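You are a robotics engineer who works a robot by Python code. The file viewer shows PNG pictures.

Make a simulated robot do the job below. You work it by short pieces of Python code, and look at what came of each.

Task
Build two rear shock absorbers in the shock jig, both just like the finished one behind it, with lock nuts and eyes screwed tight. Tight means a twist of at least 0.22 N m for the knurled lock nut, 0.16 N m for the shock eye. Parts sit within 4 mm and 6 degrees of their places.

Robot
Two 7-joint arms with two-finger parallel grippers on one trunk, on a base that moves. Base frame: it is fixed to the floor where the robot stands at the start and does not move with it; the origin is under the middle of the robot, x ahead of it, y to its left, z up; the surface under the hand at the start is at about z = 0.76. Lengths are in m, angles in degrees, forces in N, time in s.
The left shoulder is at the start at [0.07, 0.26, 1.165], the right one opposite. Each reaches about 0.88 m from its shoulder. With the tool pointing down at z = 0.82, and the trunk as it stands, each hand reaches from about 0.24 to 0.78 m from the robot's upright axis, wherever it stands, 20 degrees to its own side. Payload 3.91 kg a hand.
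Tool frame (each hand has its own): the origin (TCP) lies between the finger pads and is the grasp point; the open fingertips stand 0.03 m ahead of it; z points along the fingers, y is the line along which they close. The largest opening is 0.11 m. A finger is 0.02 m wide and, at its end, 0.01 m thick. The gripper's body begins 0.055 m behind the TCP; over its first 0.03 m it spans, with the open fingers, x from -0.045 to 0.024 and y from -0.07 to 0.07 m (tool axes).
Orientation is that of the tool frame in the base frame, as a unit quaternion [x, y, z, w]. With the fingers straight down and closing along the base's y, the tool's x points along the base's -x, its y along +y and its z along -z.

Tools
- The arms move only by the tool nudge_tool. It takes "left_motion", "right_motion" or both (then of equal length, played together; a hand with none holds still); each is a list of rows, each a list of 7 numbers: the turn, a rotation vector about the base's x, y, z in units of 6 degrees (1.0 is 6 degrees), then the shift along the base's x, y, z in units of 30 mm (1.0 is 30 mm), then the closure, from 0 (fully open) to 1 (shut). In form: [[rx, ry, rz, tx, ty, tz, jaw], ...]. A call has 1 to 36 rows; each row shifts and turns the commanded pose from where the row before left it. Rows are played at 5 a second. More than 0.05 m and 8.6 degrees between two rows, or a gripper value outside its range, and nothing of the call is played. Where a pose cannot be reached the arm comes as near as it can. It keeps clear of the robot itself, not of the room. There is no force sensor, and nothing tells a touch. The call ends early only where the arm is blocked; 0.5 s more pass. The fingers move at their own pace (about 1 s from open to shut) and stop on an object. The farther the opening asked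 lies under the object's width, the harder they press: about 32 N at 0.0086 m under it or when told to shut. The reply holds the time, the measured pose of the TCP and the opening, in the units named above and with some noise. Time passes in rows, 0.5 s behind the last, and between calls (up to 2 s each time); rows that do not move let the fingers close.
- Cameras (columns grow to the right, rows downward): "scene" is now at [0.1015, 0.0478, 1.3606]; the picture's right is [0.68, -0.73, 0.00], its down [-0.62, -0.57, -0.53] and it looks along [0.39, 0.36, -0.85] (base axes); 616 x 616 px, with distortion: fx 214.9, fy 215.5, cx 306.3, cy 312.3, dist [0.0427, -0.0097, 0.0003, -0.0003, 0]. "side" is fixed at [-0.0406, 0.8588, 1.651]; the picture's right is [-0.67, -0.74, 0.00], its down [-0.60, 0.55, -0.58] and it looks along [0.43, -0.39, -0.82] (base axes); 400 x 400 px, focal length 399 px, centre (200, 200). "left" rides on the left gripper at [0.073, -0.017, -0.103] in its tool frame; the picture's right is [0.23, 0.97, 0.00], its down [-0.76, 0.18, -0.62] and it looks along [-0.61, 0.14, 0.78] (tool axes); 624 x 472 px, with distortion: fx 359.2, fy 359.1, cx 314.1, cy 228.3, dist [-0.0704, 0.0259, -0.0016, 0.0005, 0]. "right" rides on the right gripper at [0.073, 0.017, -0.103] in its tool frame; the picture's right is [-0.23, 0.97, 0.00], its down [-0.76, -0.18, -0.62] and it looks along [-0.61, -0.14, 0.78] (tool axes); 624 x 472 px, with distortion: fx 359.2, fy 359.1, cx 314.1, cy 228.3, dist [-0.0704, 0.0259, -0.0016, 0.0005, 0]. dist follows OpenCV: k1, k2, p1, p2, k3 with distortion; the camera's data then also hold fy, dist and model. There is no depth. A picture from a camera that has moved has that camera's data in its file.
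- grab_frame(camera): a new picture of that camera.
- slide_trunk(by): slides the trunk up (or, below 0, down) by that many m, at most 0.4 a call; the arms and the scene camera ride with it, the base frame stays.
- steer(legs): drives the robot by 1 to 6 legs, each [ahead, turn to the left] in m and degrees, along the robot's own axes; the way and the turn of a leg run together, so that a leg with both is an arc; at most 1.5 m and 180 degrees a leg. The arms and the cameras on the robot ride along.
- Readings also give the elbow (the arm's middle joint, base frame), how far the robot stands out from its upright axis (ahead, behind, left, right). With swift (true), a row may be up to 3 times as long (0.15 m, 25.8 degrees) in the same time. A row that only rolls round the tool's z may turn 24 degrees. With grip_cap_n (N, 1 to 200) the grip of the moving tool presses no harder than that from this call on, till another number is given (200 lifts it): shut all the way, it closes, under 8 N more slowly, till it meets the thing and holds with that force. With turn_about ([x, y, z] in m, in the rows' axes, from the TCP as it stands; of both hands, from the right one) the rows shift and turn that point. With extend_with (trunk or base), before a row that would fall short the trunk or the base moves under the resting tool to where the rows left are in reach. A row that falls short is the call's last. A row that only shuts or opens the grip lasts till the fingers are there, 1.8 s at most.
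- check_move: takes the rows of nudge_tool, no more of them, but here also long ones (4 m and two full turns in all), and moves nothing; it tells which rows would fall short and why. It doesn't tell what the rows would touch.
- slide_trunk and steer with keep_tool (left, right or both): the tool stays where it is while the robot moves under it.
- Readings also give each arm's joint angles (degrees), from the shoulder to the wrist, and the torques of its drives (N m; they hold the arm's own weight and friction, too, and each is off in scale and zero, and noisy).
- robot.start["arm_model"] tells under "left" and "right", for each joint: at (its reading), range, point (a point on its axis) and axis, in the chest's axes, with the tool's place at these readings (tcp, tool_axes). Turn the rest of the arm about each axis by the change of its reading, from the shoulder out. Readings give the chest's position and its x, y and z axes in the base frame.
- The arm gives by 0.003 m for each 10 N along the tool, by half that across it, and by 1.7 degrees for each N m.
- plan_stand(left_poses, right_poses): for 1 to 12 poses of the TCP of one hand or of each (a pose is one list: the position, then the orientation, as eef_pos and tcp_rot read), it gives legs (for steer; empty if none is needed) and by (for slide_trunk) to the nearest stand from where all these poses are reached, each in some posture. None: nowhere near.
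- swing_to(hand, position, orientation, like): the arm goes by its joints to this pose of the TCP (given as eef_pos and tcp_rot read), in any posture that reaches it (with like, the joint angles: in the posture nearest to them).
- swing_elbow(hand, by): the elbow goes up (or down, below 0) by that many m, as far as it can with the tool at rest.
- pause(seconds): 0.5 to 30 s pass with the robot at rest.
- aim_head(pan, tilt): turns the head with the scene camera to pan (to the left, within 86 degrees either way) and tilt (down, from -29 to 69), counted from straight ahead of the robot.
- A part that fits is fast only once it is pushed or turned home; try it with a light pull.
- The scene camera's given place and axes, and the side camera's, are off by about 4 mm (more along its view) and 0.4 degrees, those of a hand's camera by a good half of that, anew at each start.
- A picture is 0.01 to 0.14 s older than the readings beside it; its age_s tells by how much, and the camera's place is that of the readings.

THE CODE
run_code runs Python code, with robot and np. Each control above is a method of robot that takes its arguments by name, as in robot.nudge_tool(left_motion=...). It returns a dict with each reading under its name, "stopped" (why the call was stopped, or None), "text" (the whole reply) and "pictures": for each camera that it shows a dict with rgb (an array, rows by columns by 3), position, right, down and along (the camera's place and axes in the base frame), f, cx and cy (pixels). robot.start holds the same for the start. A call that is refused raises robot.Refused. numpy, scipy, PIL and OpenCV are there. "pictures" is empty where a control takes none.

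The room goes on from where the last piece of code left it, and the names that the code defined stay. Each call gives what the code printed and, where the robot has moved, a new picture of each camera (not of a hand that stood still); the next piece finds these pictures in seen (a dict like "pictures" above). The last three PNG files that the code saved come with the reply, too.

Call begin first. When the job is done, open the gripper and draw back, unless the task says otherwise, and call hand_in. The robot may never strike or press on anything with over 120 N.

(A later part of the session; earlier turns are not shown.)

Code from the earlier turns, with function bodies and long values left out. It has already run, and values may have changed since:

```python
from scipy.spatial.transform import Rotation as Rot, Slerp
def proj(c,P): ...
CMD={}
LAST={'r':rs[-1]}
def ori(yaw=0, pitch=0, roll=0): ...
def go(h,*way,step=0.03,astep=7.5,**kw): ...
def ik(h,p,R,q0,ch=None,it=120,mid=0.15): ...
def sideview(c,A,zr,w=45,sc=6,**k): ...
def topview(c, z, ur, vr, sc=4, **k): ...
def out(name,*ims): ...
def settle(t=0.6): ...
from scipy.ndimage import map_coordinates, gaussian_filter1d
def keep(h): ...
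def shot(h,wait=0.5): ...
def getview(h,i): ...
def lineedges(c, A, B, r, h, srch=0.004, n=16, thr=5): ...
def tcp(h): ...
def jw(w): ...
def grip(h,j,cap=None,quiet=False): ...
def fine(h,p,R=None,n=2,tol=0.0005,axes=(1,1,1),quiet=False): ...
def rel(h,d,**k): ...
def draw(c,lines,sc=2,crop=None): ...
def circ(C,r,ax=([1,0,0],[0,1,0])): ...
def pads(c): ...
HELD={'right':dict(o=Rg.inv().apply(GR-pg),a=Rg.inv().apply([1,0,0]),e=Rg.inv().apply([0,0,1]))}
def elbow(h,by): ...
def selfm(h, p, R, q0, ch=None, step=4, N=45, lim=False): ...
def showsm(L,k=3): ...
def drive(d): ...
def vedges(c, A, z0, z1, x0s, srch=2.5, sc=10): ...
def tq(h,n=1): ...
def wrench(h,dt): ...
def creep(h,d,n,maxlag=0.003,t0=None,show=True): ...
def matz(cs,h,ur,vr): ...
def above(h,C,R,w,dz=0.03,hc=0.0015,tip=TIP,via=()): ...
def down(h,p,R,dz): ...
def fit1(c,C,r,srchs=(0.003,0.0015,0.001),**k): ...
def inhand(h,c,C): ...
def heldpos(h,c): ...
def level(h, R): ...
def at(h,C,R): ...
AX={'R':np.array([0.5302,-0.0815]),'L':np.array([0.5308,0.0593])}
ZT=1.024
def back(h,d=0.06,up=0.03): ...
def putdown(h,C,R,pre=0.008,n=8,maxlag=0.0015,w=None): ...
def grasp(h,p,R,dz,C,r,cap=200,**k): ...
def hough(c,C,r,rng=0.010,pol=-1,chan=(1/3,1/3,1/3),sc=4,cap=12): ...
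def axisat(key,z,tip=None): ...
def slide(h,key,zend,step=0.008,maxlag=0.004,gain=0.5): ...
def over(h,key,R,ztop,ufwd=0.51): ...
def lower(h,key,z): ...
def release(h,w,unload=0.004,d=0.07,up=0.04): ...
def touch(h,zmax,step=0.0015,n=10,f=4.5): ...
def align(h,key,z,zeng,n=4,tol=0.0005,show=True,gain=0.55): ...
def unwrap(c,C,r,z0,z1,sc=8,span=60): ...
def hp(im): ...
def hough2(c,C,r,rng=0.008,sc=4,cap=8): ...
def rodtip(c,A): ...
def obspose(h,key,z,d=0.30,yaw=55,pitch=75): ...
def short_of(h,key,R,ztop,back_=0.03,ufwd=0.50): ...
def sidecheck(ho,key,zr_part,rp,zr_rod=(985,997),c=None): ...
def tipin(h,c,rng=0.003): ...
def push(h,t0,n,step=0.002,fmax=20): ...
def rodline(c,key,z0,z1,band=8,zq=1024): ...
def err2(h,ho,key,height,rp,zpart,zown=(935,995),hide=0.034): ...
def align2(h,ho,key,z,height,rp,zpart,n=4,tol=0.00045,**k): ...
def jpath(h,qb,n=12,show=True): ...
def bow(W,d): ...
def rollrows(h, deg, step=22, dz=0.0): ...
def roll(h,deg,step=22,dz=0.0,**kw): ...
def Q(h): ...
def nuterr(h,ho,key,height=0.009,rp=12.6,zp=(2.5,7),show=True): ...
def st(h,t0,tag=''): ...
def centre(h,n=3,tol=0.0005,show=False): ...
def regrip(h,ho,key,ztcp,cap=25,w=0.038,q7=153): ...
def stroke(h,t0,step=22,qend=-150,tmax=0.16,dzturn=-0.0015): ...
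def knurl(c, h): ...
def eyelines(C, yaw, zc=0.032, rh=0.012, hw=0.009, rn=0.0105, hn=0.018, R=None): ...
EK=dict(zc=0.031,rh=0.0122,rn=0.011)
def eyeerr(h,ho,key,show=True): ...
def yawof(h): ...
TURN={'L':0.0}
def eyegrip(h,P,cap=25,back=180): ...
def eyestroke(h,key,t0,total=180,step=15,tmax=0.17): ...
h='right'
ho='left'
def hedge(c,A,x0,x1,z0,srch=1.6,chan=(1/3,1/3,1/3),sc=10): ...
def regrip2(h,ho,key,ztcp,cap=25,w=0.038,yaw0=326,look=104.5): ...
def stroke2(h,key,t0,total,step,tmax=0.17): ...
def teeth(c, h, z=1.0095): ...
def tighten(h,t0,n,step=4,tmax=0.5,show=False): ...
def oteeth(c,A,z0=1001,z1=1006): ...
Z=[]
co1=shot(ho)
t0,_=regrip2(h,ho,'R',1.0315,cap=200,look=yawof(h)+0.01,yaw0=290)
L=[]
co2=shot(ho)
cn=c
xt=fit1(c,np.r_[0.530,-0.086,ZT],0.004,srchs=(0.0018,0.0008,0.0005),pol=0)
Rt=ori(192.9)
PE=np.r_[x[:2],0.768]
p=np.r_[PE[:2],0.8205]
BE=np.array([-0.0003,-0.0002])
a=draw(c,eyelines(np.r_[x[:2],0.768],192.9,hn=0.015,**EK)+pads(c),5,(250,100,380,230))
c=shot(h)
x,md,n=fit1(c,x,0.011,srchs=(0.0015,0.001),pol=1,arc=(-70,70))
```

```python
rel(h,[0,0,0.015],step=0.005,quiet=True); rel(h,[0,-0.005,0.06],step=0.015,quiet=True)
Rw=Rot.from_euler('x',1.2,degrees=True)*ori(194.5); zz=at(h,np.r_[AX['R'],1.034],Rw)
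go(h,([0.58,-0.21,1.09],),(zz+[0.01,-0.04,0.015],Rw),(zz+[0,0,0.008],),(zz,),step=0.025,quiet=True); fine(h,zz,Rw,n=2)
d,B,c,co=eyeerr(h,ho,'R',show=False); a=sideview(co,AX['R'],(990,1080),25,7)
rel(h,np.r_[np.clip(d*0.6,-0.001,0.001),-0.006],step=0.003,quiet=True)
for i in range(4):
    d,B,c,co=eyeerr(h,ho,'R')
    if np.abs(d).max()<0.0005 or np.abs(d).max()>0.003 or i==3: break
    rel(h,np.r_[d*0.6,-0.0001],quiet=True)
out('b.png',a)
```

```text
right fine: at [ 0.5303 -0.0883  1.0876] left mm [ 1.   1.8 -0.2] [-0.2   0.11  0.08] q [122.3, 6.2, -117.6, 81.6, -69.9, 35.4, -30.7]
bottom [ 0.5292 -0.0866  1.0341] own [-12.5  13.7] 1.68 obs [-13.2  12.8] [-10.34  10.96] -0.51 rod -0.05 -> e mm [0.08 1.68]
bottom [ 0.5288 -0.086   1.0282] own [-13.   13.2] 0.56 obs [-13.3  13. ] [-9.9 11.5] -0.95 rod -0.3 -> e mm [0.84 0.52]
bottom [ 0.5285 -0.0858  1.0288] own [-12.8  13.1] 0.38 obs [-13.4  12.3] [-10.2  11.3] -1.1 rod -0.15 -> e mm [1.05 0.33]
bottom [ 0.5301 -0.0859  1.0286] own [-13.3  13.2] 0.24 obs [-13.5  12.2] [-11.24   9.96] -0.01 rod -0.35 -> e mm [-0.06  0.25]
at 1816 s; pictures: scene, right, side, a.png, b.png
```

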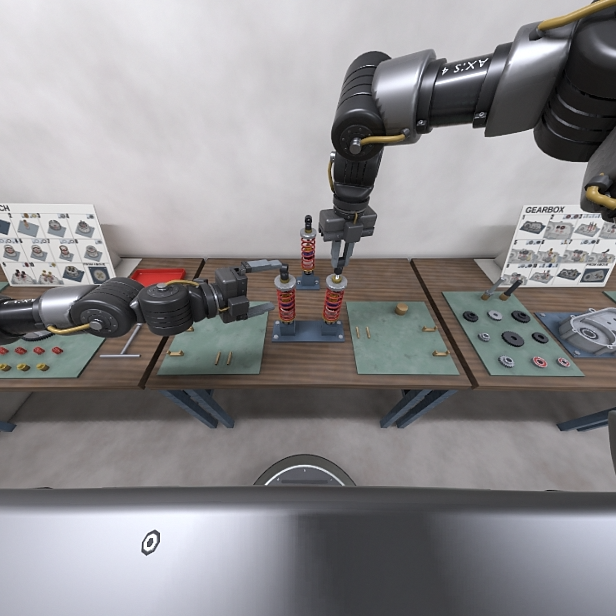

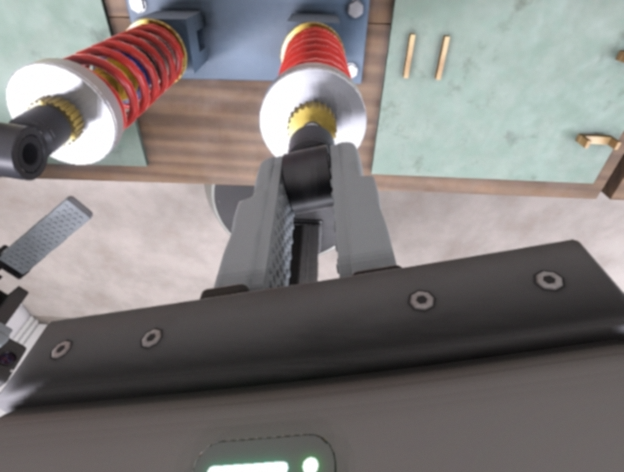

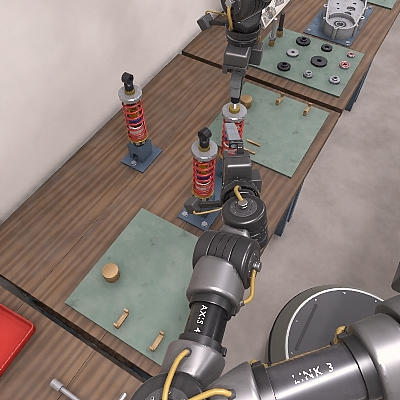

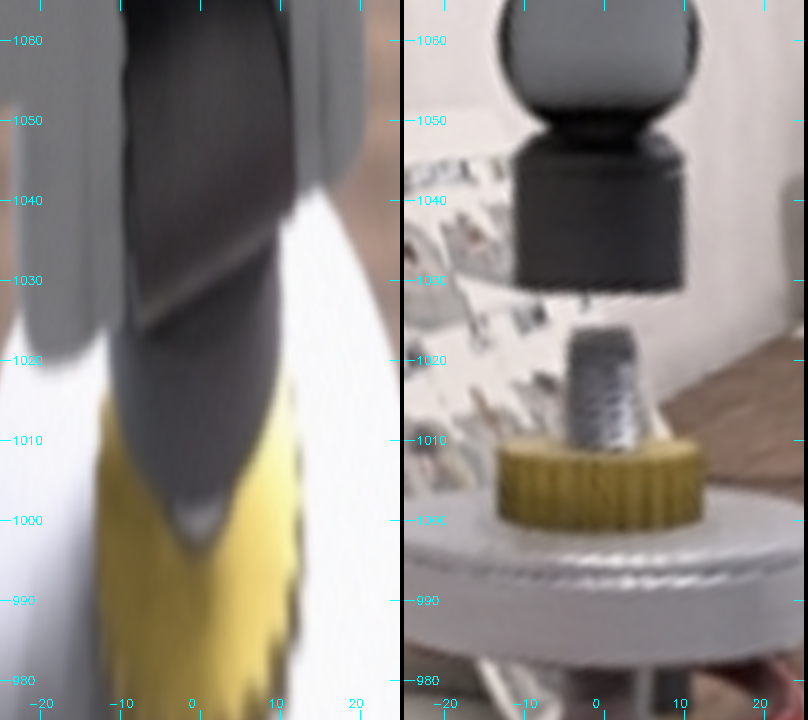

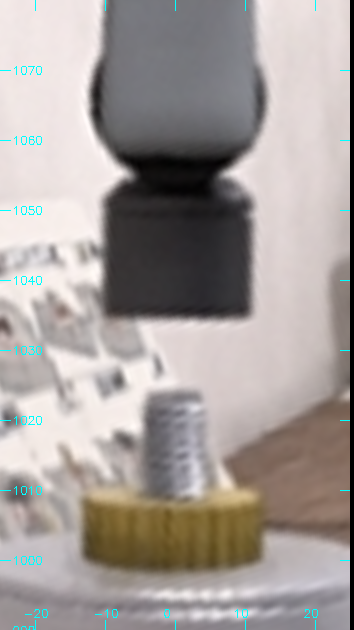

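```python
t0=tq(h,3); push(h,t0,9,step=0.001,fmax=4.0)
C=heldpos(h,shot(h))[0]; print(C)
if C[2]<1.0215:
    roll(h,264+3-yawof(h),step=15); roll(h,-3); t0=tq(h,3); push(h,t0,10,step=0.001,fmax=4.0); print(yawof(h),Q(h))
co=shot(ho); out('a.png',sideview(co,AX['R'],(985,1065),30,9))
```

```text
part [ 0.53   -0.0856  1.0269] lag 0.4 F [-4.5 -2.6 -0.2] 0.0178
part [ 0.5298 -0.0842  1.0264] lag -0.2 F [-0.7 -1.3  0.2] 0.0178
part [ 0.5298 -0.084   1.0263] lag -1.0 F [ 0.3 -0.9  0.8] 0.0178
part [ 0.5304 -0.0845  1.0253] lag -1.0 F [-3.2 -1.8  0.7] 0.0178
part [ 0.5301 -0.0847  1.0228] lag 0.5 F [-0.  -1.9  0.8] 0.0178
part [ 0.5296 -0.0842  1.0221] lag 0.1 F [1.  0.4 1.3] 0.0178
part [ 0.5306 -0.0845  1.0209] lag 0.4 F [-1.7 -2.8 -1.4] 0.0178
part [ 0.5304 -0.085   1.0207] lag -0.4 F [1.7 1.3 1.7] 0.0178
part [ 0.5307 -0.0855  1.021 ] lag -1.7 F [ 0.6 -0.8  0.9] 0.0178
[ 0.5308 -0.0856  1.0209]
part [ 0.5313 -0.0859  1.0194] lag -1.2 F [-0.4 -1.5 -0.3] 0.0178
part [ 0.5304 -0.0871  1.0176] lag -0.4 F [4.3 1.  0. ] 0.0178
part [ 0.5311 -0.0876  1.0172] lag -0.9 F [ 3.2  1.  -0.4] 0.0178
part [ 0.5311 -0.0876  1.0167] lag -1.5 F [ 0.8 -1.3 -0.2] 0.0178
part [ 0.5297 -0.0864  1.0148] lag -0.6 F [ 0.3 -1.4 -2.2] 0.0177
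part [ 0.5298 -0.0868  1.0148] lag -1.6 F [ 1.5 -0.8  0. ] 0.0178
part [ 0.5298 -0.0865  1.0148] lag -2.6 F [-1.2 -2.4  3.2] 0.0178
part [ 0.5302 -0.0873  1.0155] lag -4.3 F [3.3 1.2 7.9] 0.0178
263.9895880691465 [ 126.4    2.9 -129.9   84.9  -54.6   39.3  -92.5]
at 1830 s; pictures: scene, right, side, a.png
```

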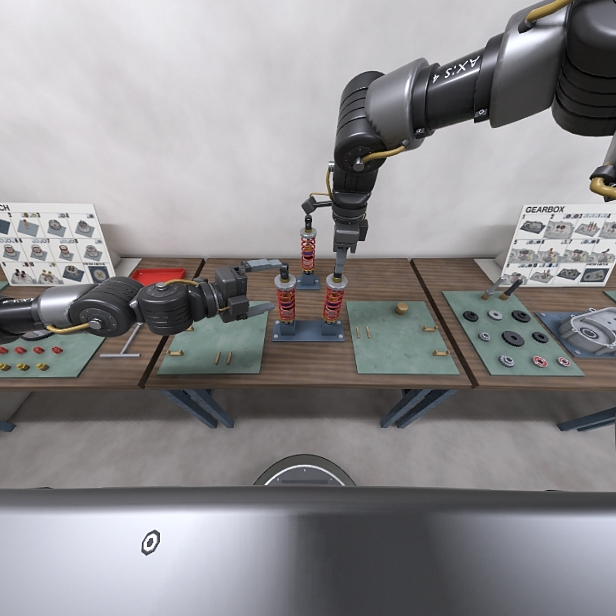

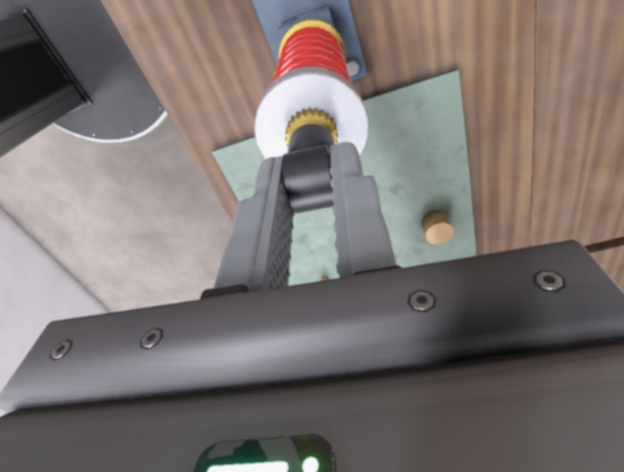

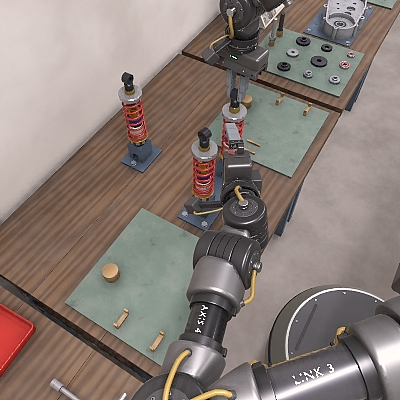

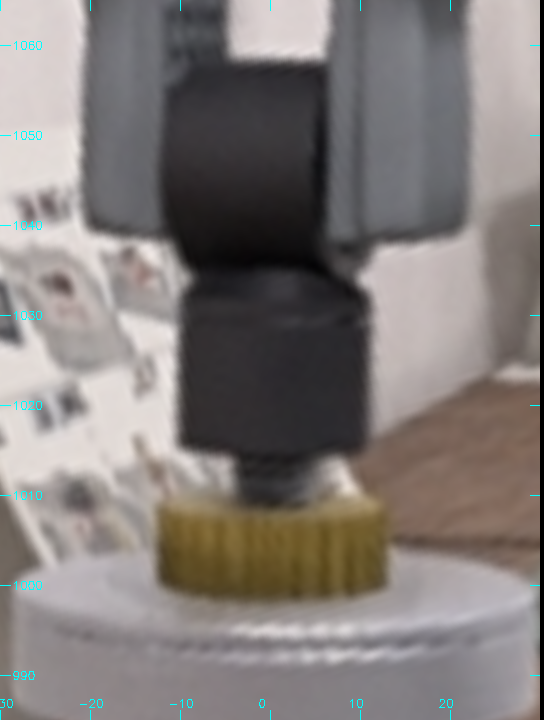

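```python
rel(h,[0,0,0.0008],quiet=True); TURN['eR']=0; PP=[]
for i in range(4):
    roll(h,-45,step=15,dz=-0.0002); TURN['eR']+=45; T7,F,p,er=st(h,t0,i); PP.append(p)
    assert abs(T7)<0.3
PN=np.mean(PP,0); print(PN); ims=[sideview(shot(ho,0),AX['R'],(985,1065),20,7)]
rel(h,[0,0,0.0015],quiet=True)
for k in range(5):
    t0=eyegrip(h,[PN[0],PN[1]+0.0008,PN[2]+0.0003-TURN['eR']/360*0.00125])
    hit=stroke2(h,'eR',t0,180,30)
    ims.append(sideview(shot(ho,0),AX['R'],(985,1065),20,7))
    if hit: break
out('a.png',*ims)
```

```text
0 p [ 0.5299 -0.0861  1.0686] lag [ 1.1  0.2 -3.4] er [ 0.02 -0.82 -0.13] q7 -52.4 T7 -0.050 F [ 2.3 -1.8  4.3] w 0.0178
1 p [ 0.5294 -0.0864  1.0684] lag [ 1.6  0.5 -3.4] er [-0.42 -0.51 -0.04] q7 -9.5 T7 0.000 F [ 4.6 -2.4  4.9] w 0.0178
2 p [ 0.531  -0.0862  1.068 ] lag [-0.   0.2 -3.1] er [-0.41 -0.5  -0.11] q7 34.8 T7 0.040 F [ 7.  -2.3  3.4] w 0.0178
3 p [ 0.5296 -0.0868  1.0681] lag [ 1.4  0.9 -3.4] er [-0.48 -0.15  0.04] q7 79.9 T7 -0.030 F [6.7 1.3 6.8] w 0.0178
[ 0.53   -0.0864  1.0683]
gripped p [ 0.5311 -0.0865  1.0668] lag [-1.3  0.8  0.3] er [ 0.48 -0.49 -0.06] q7 -93.2 T7 -0.013 F [ 2.4  2.3 -0.9] w 0.0178
[-0.02, -0.0, 0.03, -0.02, -0.02, -0.06]
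end 360 p [ 0.529  -0.0868  1.0663] lag [0.7 1.1 0.2] er [-0.36 -0.12  0.27] q7 81.0 T7 -0.063 F [ 2.1  1.4 -3. ] w 0.0178
gripped p [ 0.5303 -0.0859  1.0671] lag [-0.6  0.3 -0.6] er [ 0.41 -0.4  -0.13] q7 -92.4 T7 -0.007 F [ 0.6  0.5 -1.4] w 0.0178
[-0.06, -0.03, -0.02, -0.11, -0.05, 0.11]
end 540 p [ 0.5303 -0.0879  1.0656] lag [-0.6  2.2  0.3] er [-0.5  -0.18  0.26] q7 80.7 T7 0.113 F [ 3.1 -0.1 -3.6] w 0.0178
gripped p [ 0.5299 -0.0855  1.0665] lag [-0.2 -0.2 -0.7] er [ 0.21 -0.41 -0.09] q7 -92.7 T7 0.063 F [ 0.5 -0.1 -2.3] w 0.0179
[0.04, -0.03, 0.02, 0.03, -0.04, 0.01]
end 720 p [ 0.5298 -0.0872  1.0652] lag [-0.1  1.5  0. ] er [-0.27 -0.16  0.04] q7 80.8 T7 0.013 F [  6.4   2.  -10.7] w 0.0179
gripped p [ 0.5306 -0.0856  1.0655] lag [-0.1  0.6 -0.4] er [ 0.17 -0.5   0.03] q7 -93.0 T7 -0.003 F [-2.  -1.2  0.4] w 0.0178
[0.14, 0.02, 0.1, 0.14, 0.09, 0.02]
end 900 p [ 0.5298 -0.0849  1.0648] lag [ 0.7 -0.  -0.5] er [-0.3  -0.16  0.31] q7 80.3 T7 0.017 F [ 2.4 -2.  -5.7] w 0.0178
gripped p [ 0.5305 -0.0843  1.0659] lag [ 0.1 -0.2 -2.8] er [ 0.11 -0.45 -0.02] q7 -92.6 T7 -0.023 F [1.5 1.9 1.4] w 0.0178
[0.08, 0.03, 0.04, 0.08, -0.05, -0.06]
end 1080 p [ 0.5295 -0.0859  1.0659] lag [ 1.1  1.4 -3.4] er [-0.32 -0.14  0.34] q7 80.5 T7 -0.063 F [ 4.4 -0.1  0.7] w 0.0178
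at 1905 s; pictures: scene, right, side, a.png
```

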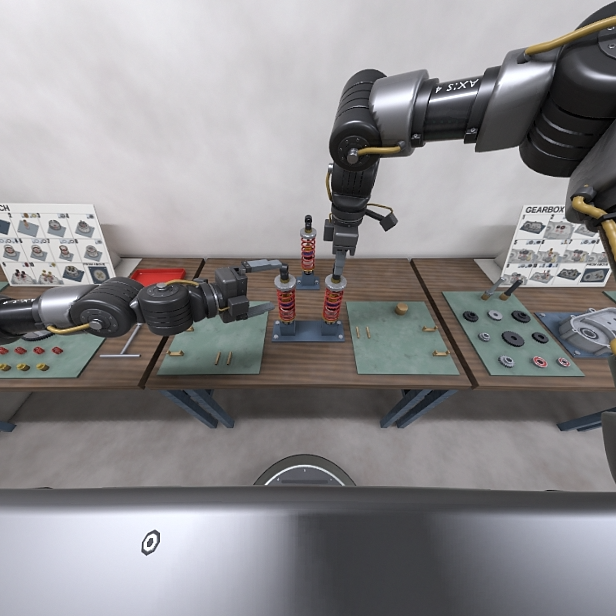

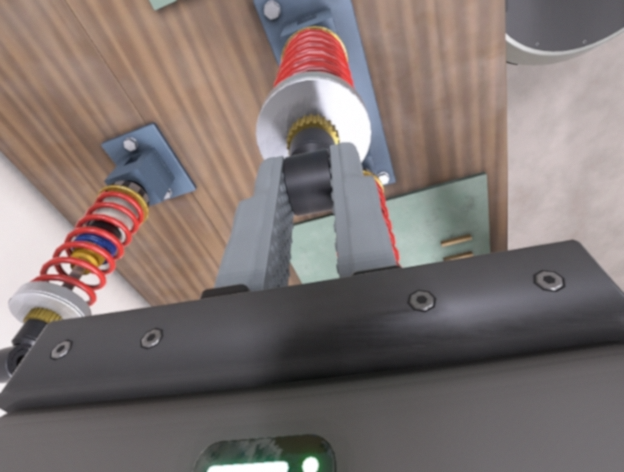

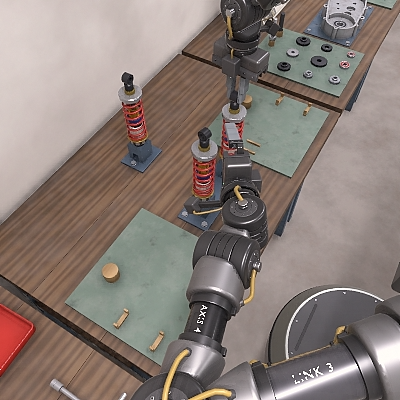

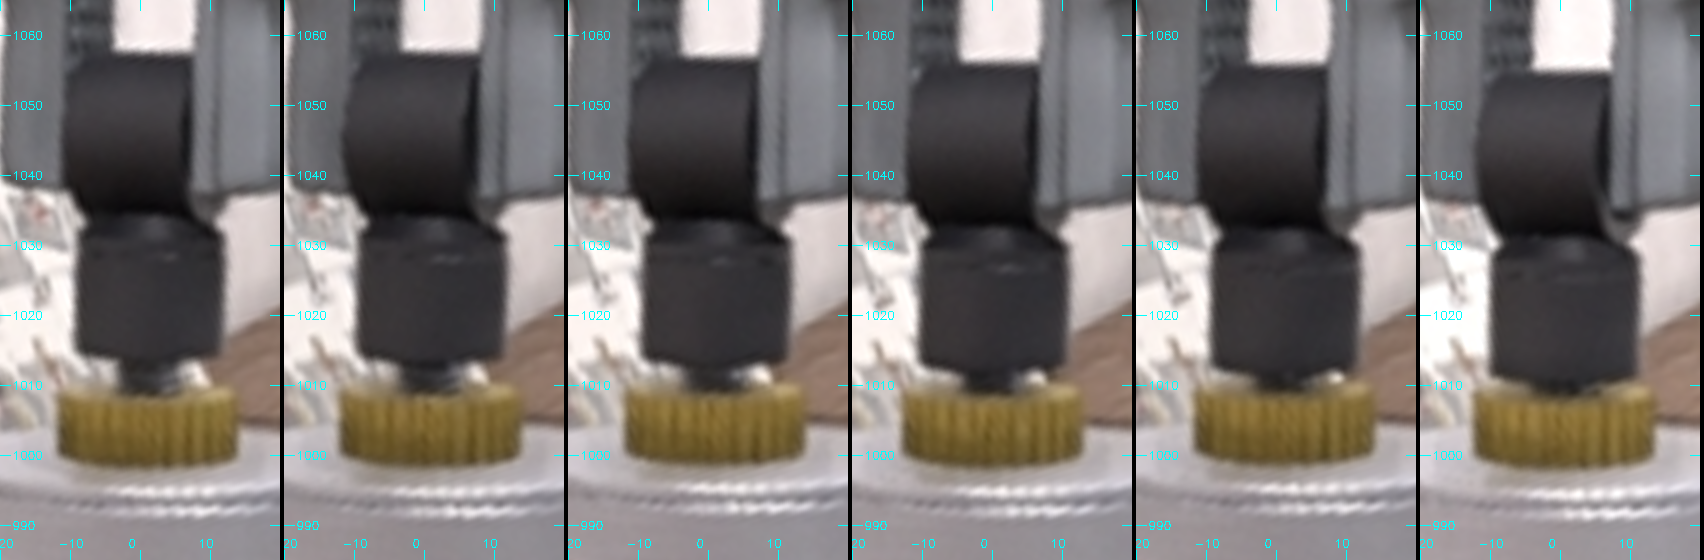

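```python
t0=eyegrip(h,[PN[0],PN[1]+0.0008,1.0645])
hit=stroke2(h,'eR',t0,180,15)
if not hit:
    t0=eyegrip(h,[PN[0],PN[1]+0.0008,1.0635])
    hit=stroke2(h,'eR',t0,120,10)
    if not hit: hit=stroke2(h,'eR',t0,112,4,tmax=0.2)
out('a.png',sideview(shot(ho,0),AX['R'],(985,1065),25,9))
```

```text
gripped p [ 0.5306 -0.0851  1.0651] lag [-0.9  0.4 -3.4] er [ 0.17 -0.4   0.37] q7 -92.5 T7 -0.050 F [-0.6 -1.6  1.3] w 0.0178
[-0.15, -0.08, -0.09, 0.03, 0.02, -0.08, -0.09, -0.08, -0.12, -0.02, 0.03, -0.03]
end 1260 p [ 0.528 -0.085  1.065] lag [ 1.8  0.3 -4. ] er [-0.22  0.13  0.13] q7 81.5 T7 -0.030 F [ 4.7 -1.4  1.1] w 0.0178
gripped p [ 0.5306 -0.0853  1.0649] lag [ 0.1  1.  -4.5] er [ 0.08 -0.64  0.24] q7 -92.5 T7 0.003 F [-1.9 -1.9  1.5] w 0.0178
[0.08, 0.05, 0.01, 0.13, -0.02, 0.08, 0.11, -0.03, 0.03, -0.02, 0.01, 0.02]
end 1380 p [ 0.5294 -0.0846  1.064 ] lag [ 1.4  0.3 -4. ] er [-0.35 -0.28  0.46] q7 20.9 T7 0.023 F [ 2.4 -1.6 -2.4] w 0.0178
[0.11, 0.1, -0.05, 0.05, 0.0, 0.11, 0.01, 0.06, 0.16, 0.09, 0.24, 0.26, 0.26]
torque! turned 1432 yaw 92 p [ 0.5299 -0.0853  1.0641] lag [ 0.8  1.  -4.3] er [-0.27 -0.15 -0.22] q7 72.0 T7 0.263 F [ 4.8  0.6 -2.1] w 0.0178
at 1945 s; pictures: scene, right, side, a.png
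```

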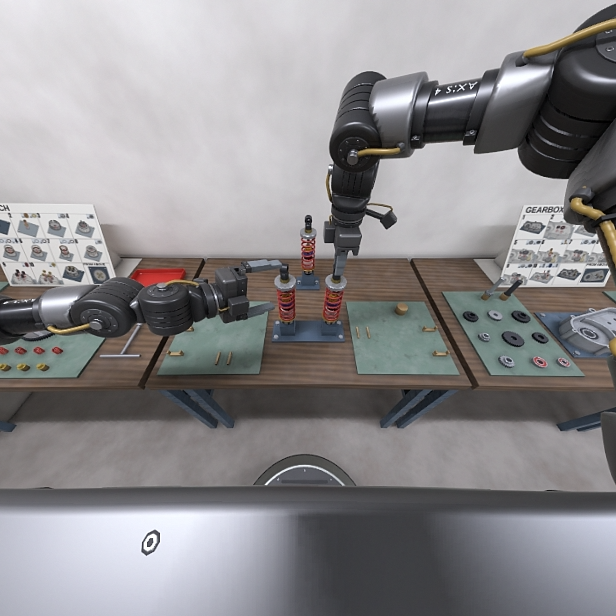

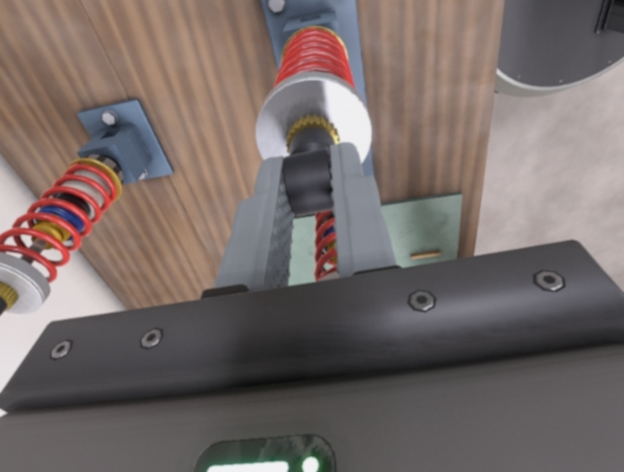

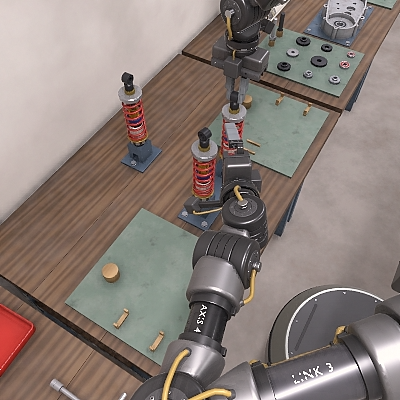

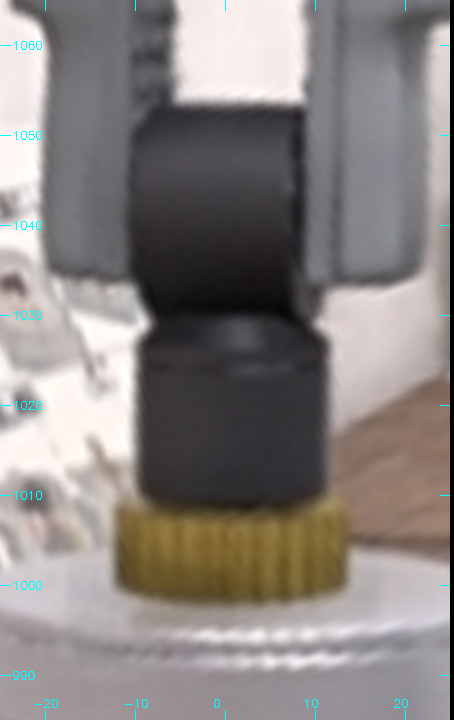

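```python
cb=shot(ho,0)
for i in range(4):
    roll(h,-1.5); TURN['eR']+=1.5; TT=[float(LAST['r'][h+'_joint torques'][6]-t0[6])]
    for k in range(3): settle(0.5); TT.append(float(LAST['r'][h+'_joint torques'][6]-t0[6]))
    print(TURN['eR'],np.round(TT,2),round(np.mean(TT),3),'q7',Q(h)[6],LAST['r'][h+'_grip_width'],round(yawof(h),1))
    if np.mean(TT)>0.38: break
ca=shot(ho,0)
out('a.png',sideview(cb,AX['R'],(800,1065),35,3.6),sideview(ca,AX['R'],(800,1065),35,3.6))
```

```text
1433.5 [0.29 0.28 0.21 0.27] 0.266 q7 73.6 0.0178 90.5
1435.0 [0.32 0.27 0.3  0.31] 0.303 q7 75.0 0.0178 89.0
1436.5 [0.34 0.37 0.4  0.36] 0.371 q7 76.4 0.0178 87.5
1438.0 [0.31 0.41 0.24 0.23] 0.301 q7 78.9 0.0178 86.0
at 1953 s; pictures: scene, right, side, a.png
```

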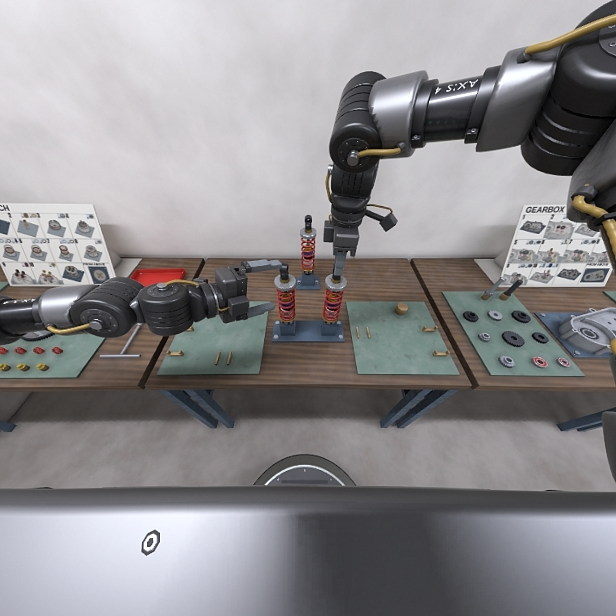

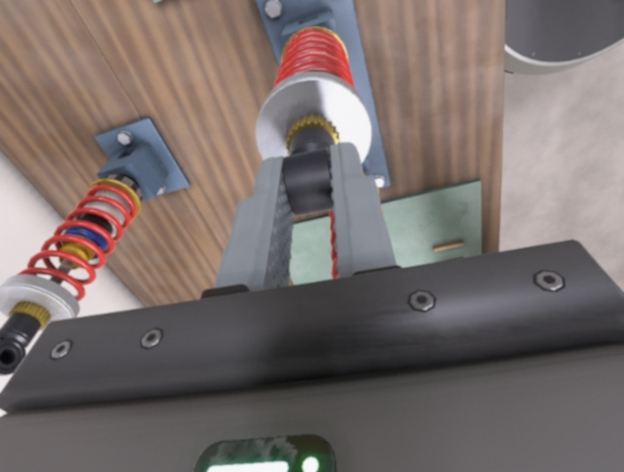

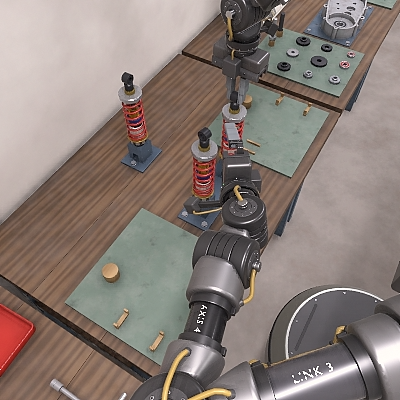

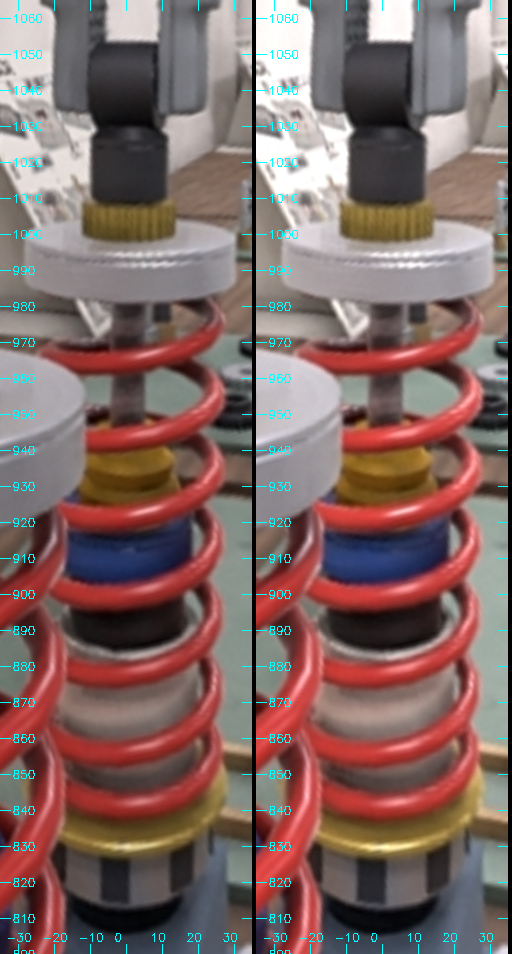

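```python
roll(h,-1.2); TURN['eR']+=1.2; TT=[float(LAST['r'][h+'_joint torques'][6]-t0[6])]
for k in range(5): settle(0.5); TT.append(float(LAST['r'][h+'_joint torques'][6]-t0[6]))
print(TURN['eR'],np.round(TT,2),round(np.mean(TT),3),'q7',Q(h)[6],LAST['r'][h+'_grip_width'],round(yawof(h),1))
grip(h,jw(0.046)); Z=[]
for i in range(4):
    roll(h,-1.5); Z.append(float(LAST['r'][h+'_joint torques'][6]-t0[6]))
print('free',np.round(Z,2),np.mean(Z))
CMD[h][0]=tcp(h)[0].copy(); rel(h,[0,0,0.045],step=0.01,quiet=True); c=shot(h)
out('a.png',topview(c,1.041,(500,560),(-115,-55),10),sideview(shot(ho,0),AX['R'],(975,1065),35,7))
```

```text
1439.2 [0.34 0.35 0.31 0.25 0.36 0.36] 0.332 q7 79.9 0.0179 84.8
right width 0.046
free [-0.02  0.07  0.1  -0.01] 0.03833333333333333
at 1961 s; pictures: scene, right, side, a.png
```

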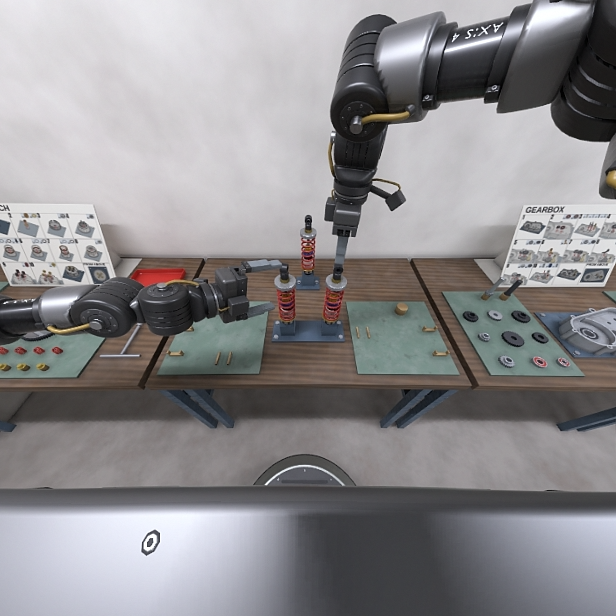

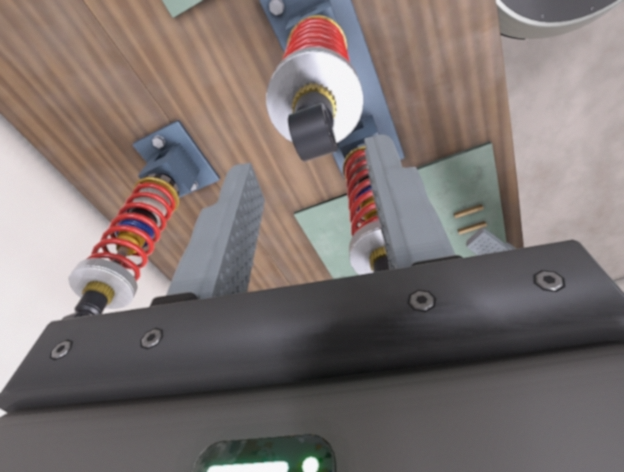

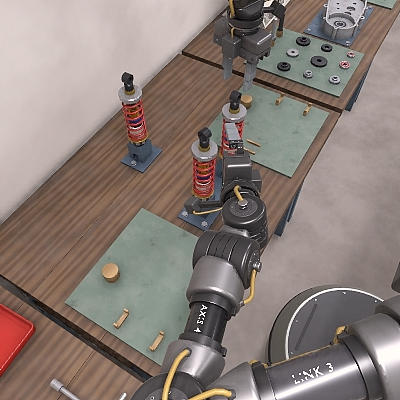

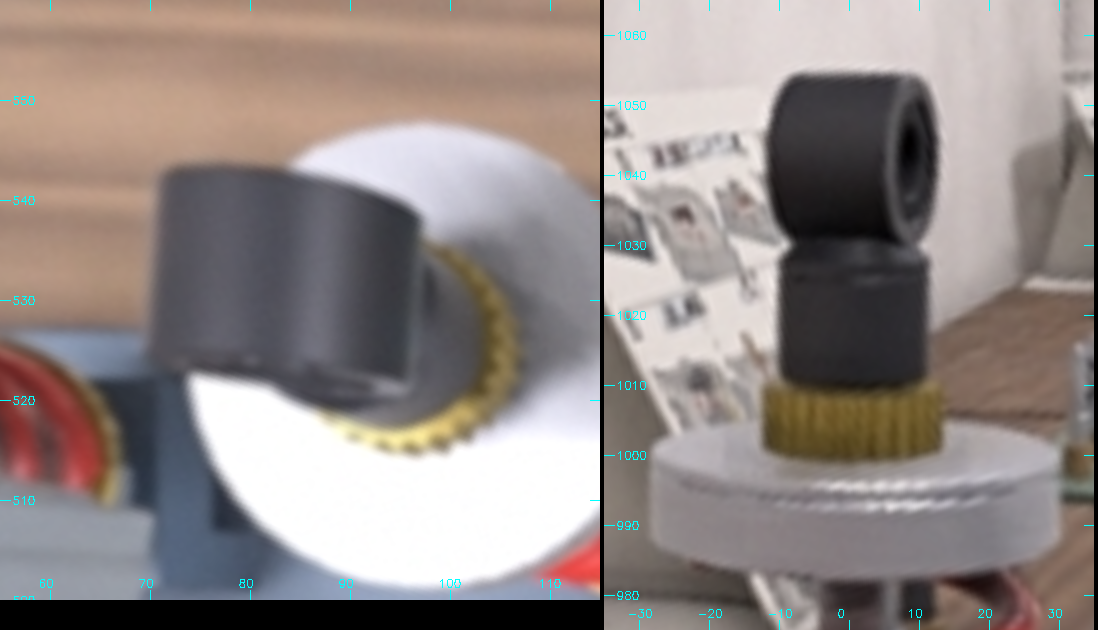

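```python
go('right',([0.53,-0.09,1.125],ori(194.5)),([0.54,-0.24,1.10],),step=0.025,quiet=True)
# left hand out of the way first
rel('left',[0.0,0.12,0.02],quiet=True,step=0.02); grip('left',jw(0.046))
qb,e,mg=ik('left',np.array([0.53,0.24,1.09]),ori(172),np.array([124,24,-125,88,-68,33,-40.])); print(qb,e,mg)
W=bow(jpath('left',qb),[0,0.06,0.05])
qr,e,mg=ik('right',np.array([0.454,-0.22,1.06]),obspose('right','L',0.99)[1],np.array([76,62,-93,133,-3,-10,-10.])); print(qr,e,mg)
W2=bow(jpath('right',qr),[0,-0.10,0.05])
print(min(np.hypot(*(p+R.apply([0,0,0.03]))[:2]-AX['L']) for p,R in W),min(np.hypot(*(p+R.apply([0,0,0.03]))[:2]-AX['R']) for p,R in W2))
```

```text
left width 0.0459
[ 125.9091   22.8862 -123.8308   89.1464  -72.4142   32.9705  -36.1211] 3.470524242752205e-16 11.585804022623378
   [0.4569 0.1978 1.049 ] tips [0.4713 0.1735 1.0388]
   [0.4717 0.178  1.0192] tips [0.4815 0.1542 1.0039]
   [0.4859 0.1733 1.0002] tips [0.4918 0.1522 0.9796]
   [0.5012 0.1837 0.9977] tips [0.5042 0.1674 0.9726]
   [0.517  0.205  1.0169] tips [0.5181 0.1949 0.9887]
   [0.529  0.2298 1.0603] tips [0.5293 0.2263 1.0305]
[ 61.2145  72.4424 -68.8651 130.3649 -15.0914  -3.6925  -9.971 ] 4.73213931130234e-16 13.635095121023511
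   [ 0.5329 -0.2188  1.0605] tips [ 0.5322 -0.2152  1.0307]
   [ 0.5124 -0.178   1.0077] tips [ 0.5114 -0.1669  0.9799]
   [ 0.4931 -0.1499  0.9881] tips [ 0.4935 -0.132   0.9641]
   [ 0.4804 -0.1435  0.9936] tips [ 0.4841 -0.1206  0.9745]
   [ 0.4721 -0.1605  1.0144] tips [ 0.4807 -0.1355  1.0003]
   [ 0.4625 -0.1954  1.0437] tips [ 0.4765 -0.1706  1.0341]
0.14797050826402547 0.12174662044867193
at 1970 s; pictures: scene, right, left, side
```

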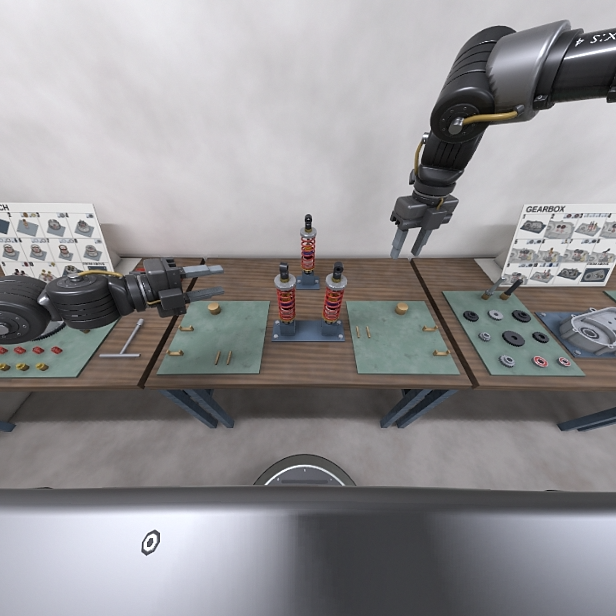

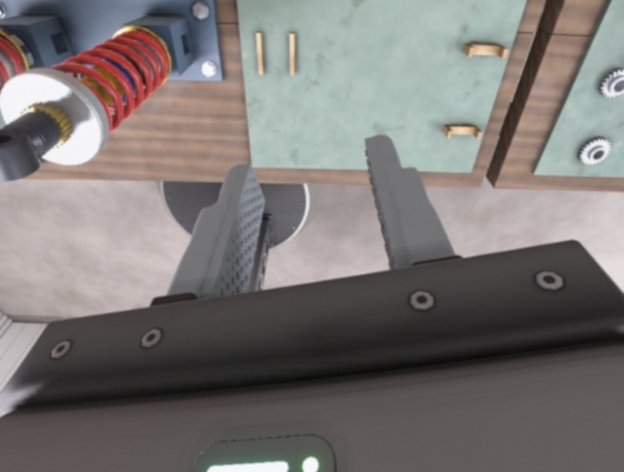

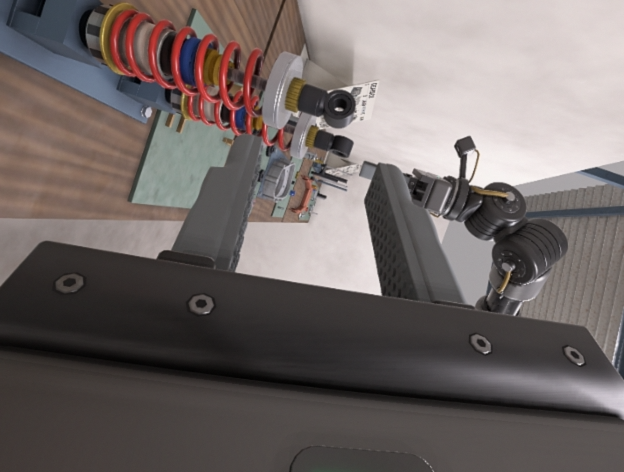

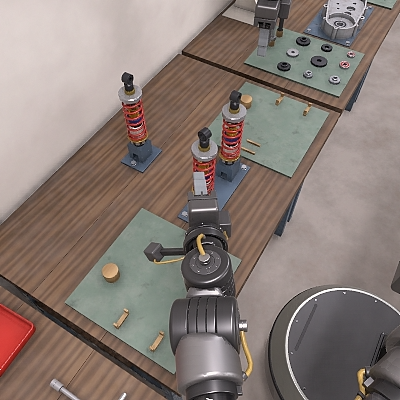

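```python
h='left'; ho='right'
go(h,*W,quiet=True); go(ho,*W2,quiet=True)
po,Ro=obspose('right','L',1.0); go(ho,(po+[-0.006,-0.012,0.002],Ro,0.0),step=0.02)
Rw=Rot.from_euler('x',1.2,degrees=True)*ori(172)
go(h,([0.531,0.15,1.115],Rw),([0.531,0.052,1.115],),([0.531,0.052,1.10],),step=0.02,quiet=True); fine(h,[0.531,0.0522,1.10],Rw,n=2)
c=shot(h); xo,md,n=fit1(c,[0.531,0.054,1.0],0.029,srchs=(0.002,0.001),arc=(-110,110)); print(xo,md,n)
out('a.png',draw(c,eyelines([0.531,0.0535,1.0105],172,hn=0.015,**EK)+[circ(xo,xo[3])],6,(250,40,390,190)),sideview(shot(ho,0),AX['L'],(985,1095),35,7))
```

```text
right p [ 0.4476 -0.113   1.0419] err mm [-0.6 -1.7  0.2] rot err [ 0.4 -0.1  0.3] w 0.1096 q [85.1, 56.0, -106.0, 134.4, 3.4, -24.1, -11.1]
left fine: at [0.5321 0.0537 1.1006] left mm [-1.1 -1.5 -0.6] [-0.4   0.18  0.12] q [124.6, -1.9, -120.9, 75.1, -70.3, 40.9, -23.6]
[0.5315 0.0541 1.     0.0288] 0.24 73
at 1988 s; pictures: scene, right, left, side, a.png
```

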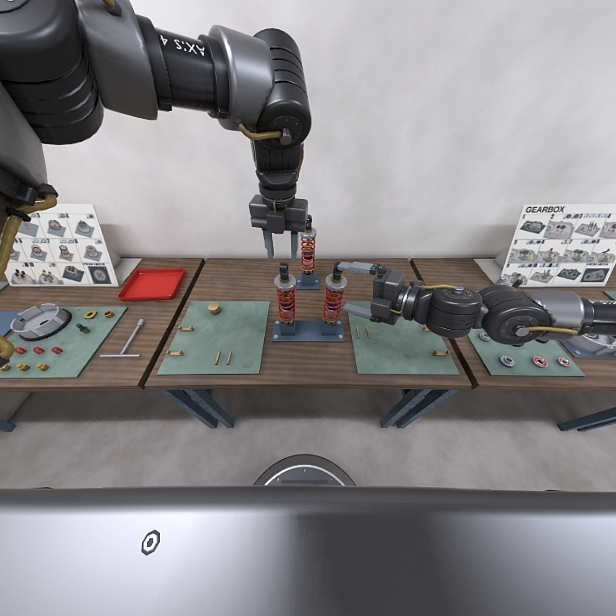

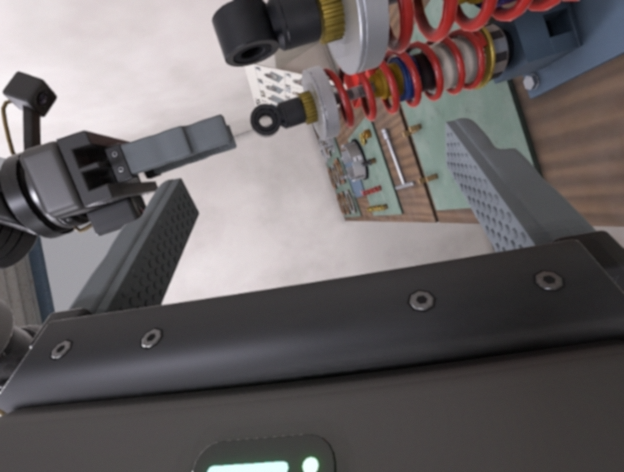

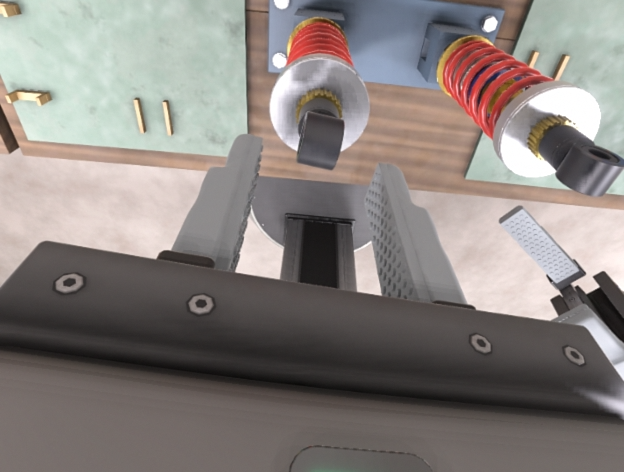

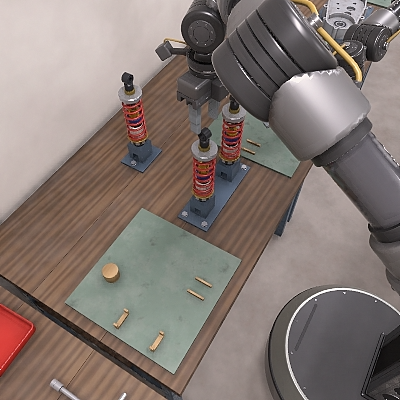

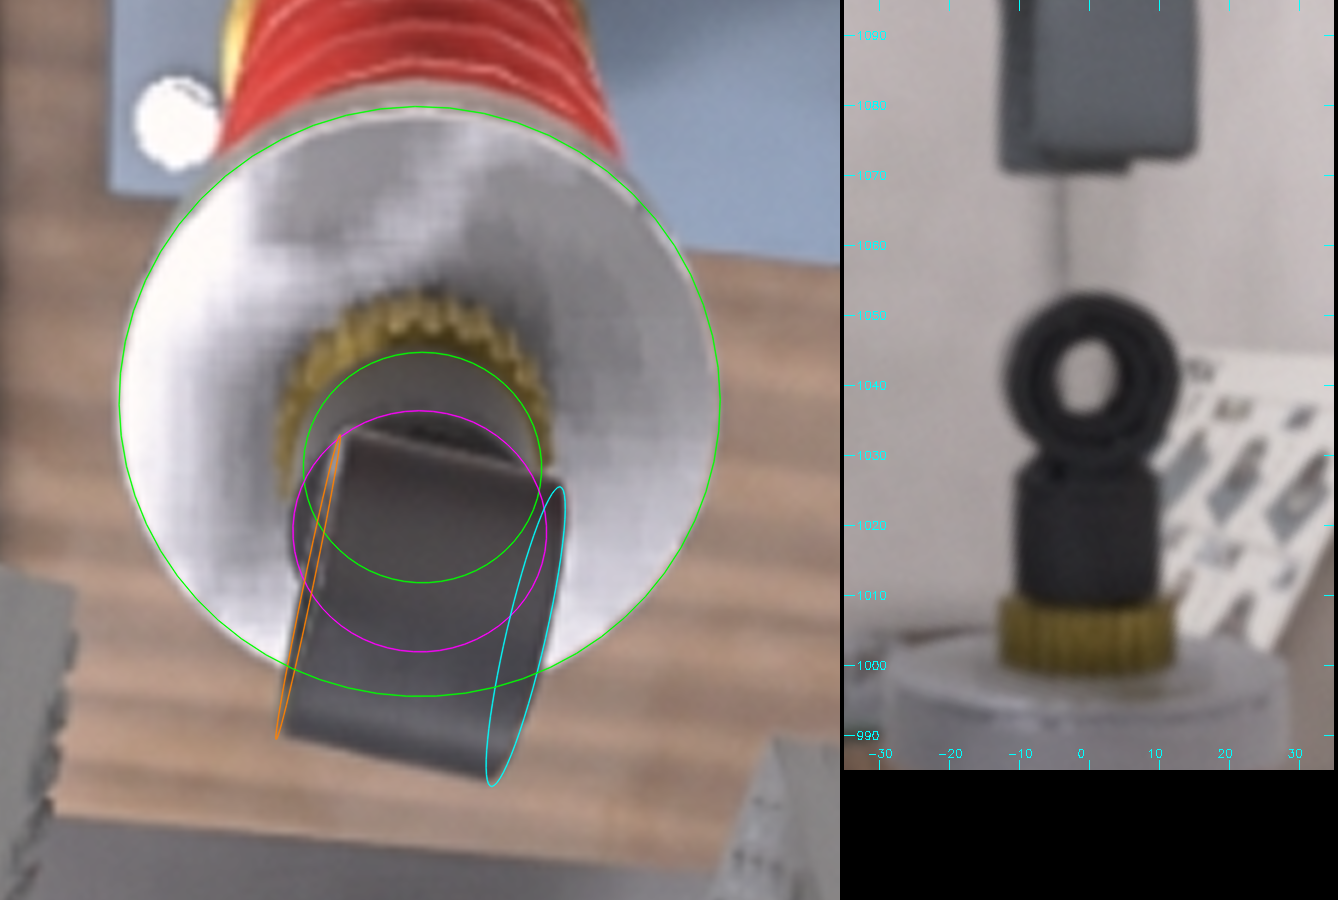

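```python
def wteeth(c,C,z=1.0095):
    # knurl angle in the world, from the side facing the hand camera
    d=c['position'][:2]-C[:2]; a0=np.arctan2(d[1],d[0]); th=a0+np.radians(np.arange(-45,45,0.5)); G=[]
    for zz in np.arange(0.002,0.008,0.001):
        uv=proj(c,np.c_[C[0]+0.0128*np.cos(th),C[1]+0.0128*np.sin(th),np.full(len(th),z-zz)])
        G.append(map_coordinates(np.asarray(c['rgb']).astype('f4').mean(2),[uv[:,1],uv[:,0]],order=1))
    g=np.mean(G,0); g=g-gaussian_filter1d(g,15,mode='nearest'); zf=np.sum(g*np.hanning(len(g))*np.exp(-24j*th))
    return round(float(-np.degrees(np.angle(zf))/24),1),round(abs(zf))
def nutphase(c):
    p,R=c['tcp']; xo,md,n=fit1(c,[p[0],p[1]+0.001,1.0],0.029,srchs=(0.002,0.001),arc=None); return wteeth(c,xo)
rel(h,[-0.0005,-0.0005,-0.033],step=0.008,quiet=True); fine(h,[0.5312,0.053,1.0637],Rw,n=2)
roll(h,-2); roll(h,2); t0=tq(h,4); grip(h,1.0,cap=25); st(h,t0); c=shot(h,0); print(nutphase(c)); ims=[draw(c,[],4,(270,85,365,165))]
UN=0
for i in range(14):
    s=2.5 if i<8 else 5
    roll(h,s); UN+=s; TT=[float(LAST['r'][h+'_joint torques'][6]-t0[6])]; settle(0.5); TT.append(float(LAST['r'][h+'_joint torques'][6]-t0[6])); c=shot(h,0)
    print(UN,np.round(TT,2),c['w'],nutphase(c))
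    if i in(3,7,13): ims.append(draw(c,[],4,(270,85,365,165)))
    if np.mean(TT)>0.6: break
out('a.png',*ims)
```

```text
left fine: at [0.531  0.0525 1.0635] left mm [0.2 0.5 0.2] [0.14 0.17 0.07] q [120.7, -0.7, -120.0, 77.7, -68.2, 35.9, -20.9]
left width 0.0179
 p [0.5306 0.0527 1.0631] lag [-0.4  0.9  1.3] er [-0.46  0.14  0.88] q7 -21.0 T7 0.078 F [ 0.3 -0.  -0.1] w 0.0179
(4.6, 28)
2.5 [0.27 0.24] 0.0179 (1.7, 67)
5.0 [0.05 0.08] 0.0179 (4.6, 77)
7.5 [0.38 0.38] 0.0179 (5.3, 245)
10.0 [0.28 0.37] 0.0179 (4.5, 271)
12.5 [0.32 0.27] 0.0179 (5.0, 542)
15.0 [0.29 0.24] 0.0179 (4.2, 43)
17.5 [0.23 0.19] 0.0179 (-6.4, 449)
20.0 [0.14 0.14] 0.0179 (-4.9, 298)
25.0 [0.02 0.08] 0.0179 (-5.6, 210)
30.0 [0.03 0.01] 0.0179 (-5.2, 259)
35.0 [ 0.09 -0.05] 0.0179 (-4.0, 358)
40.0 [-0.    0.05] 0.0179 (-4.6, 150)
45.0 [-0.01 -0.  ] 0.0179 (-4.8, 220)
50.0 [-0.01 -0.03] 0.0179 (-4.2, 357)
at 2011 s; pictures: scene, left, side, a.png
```

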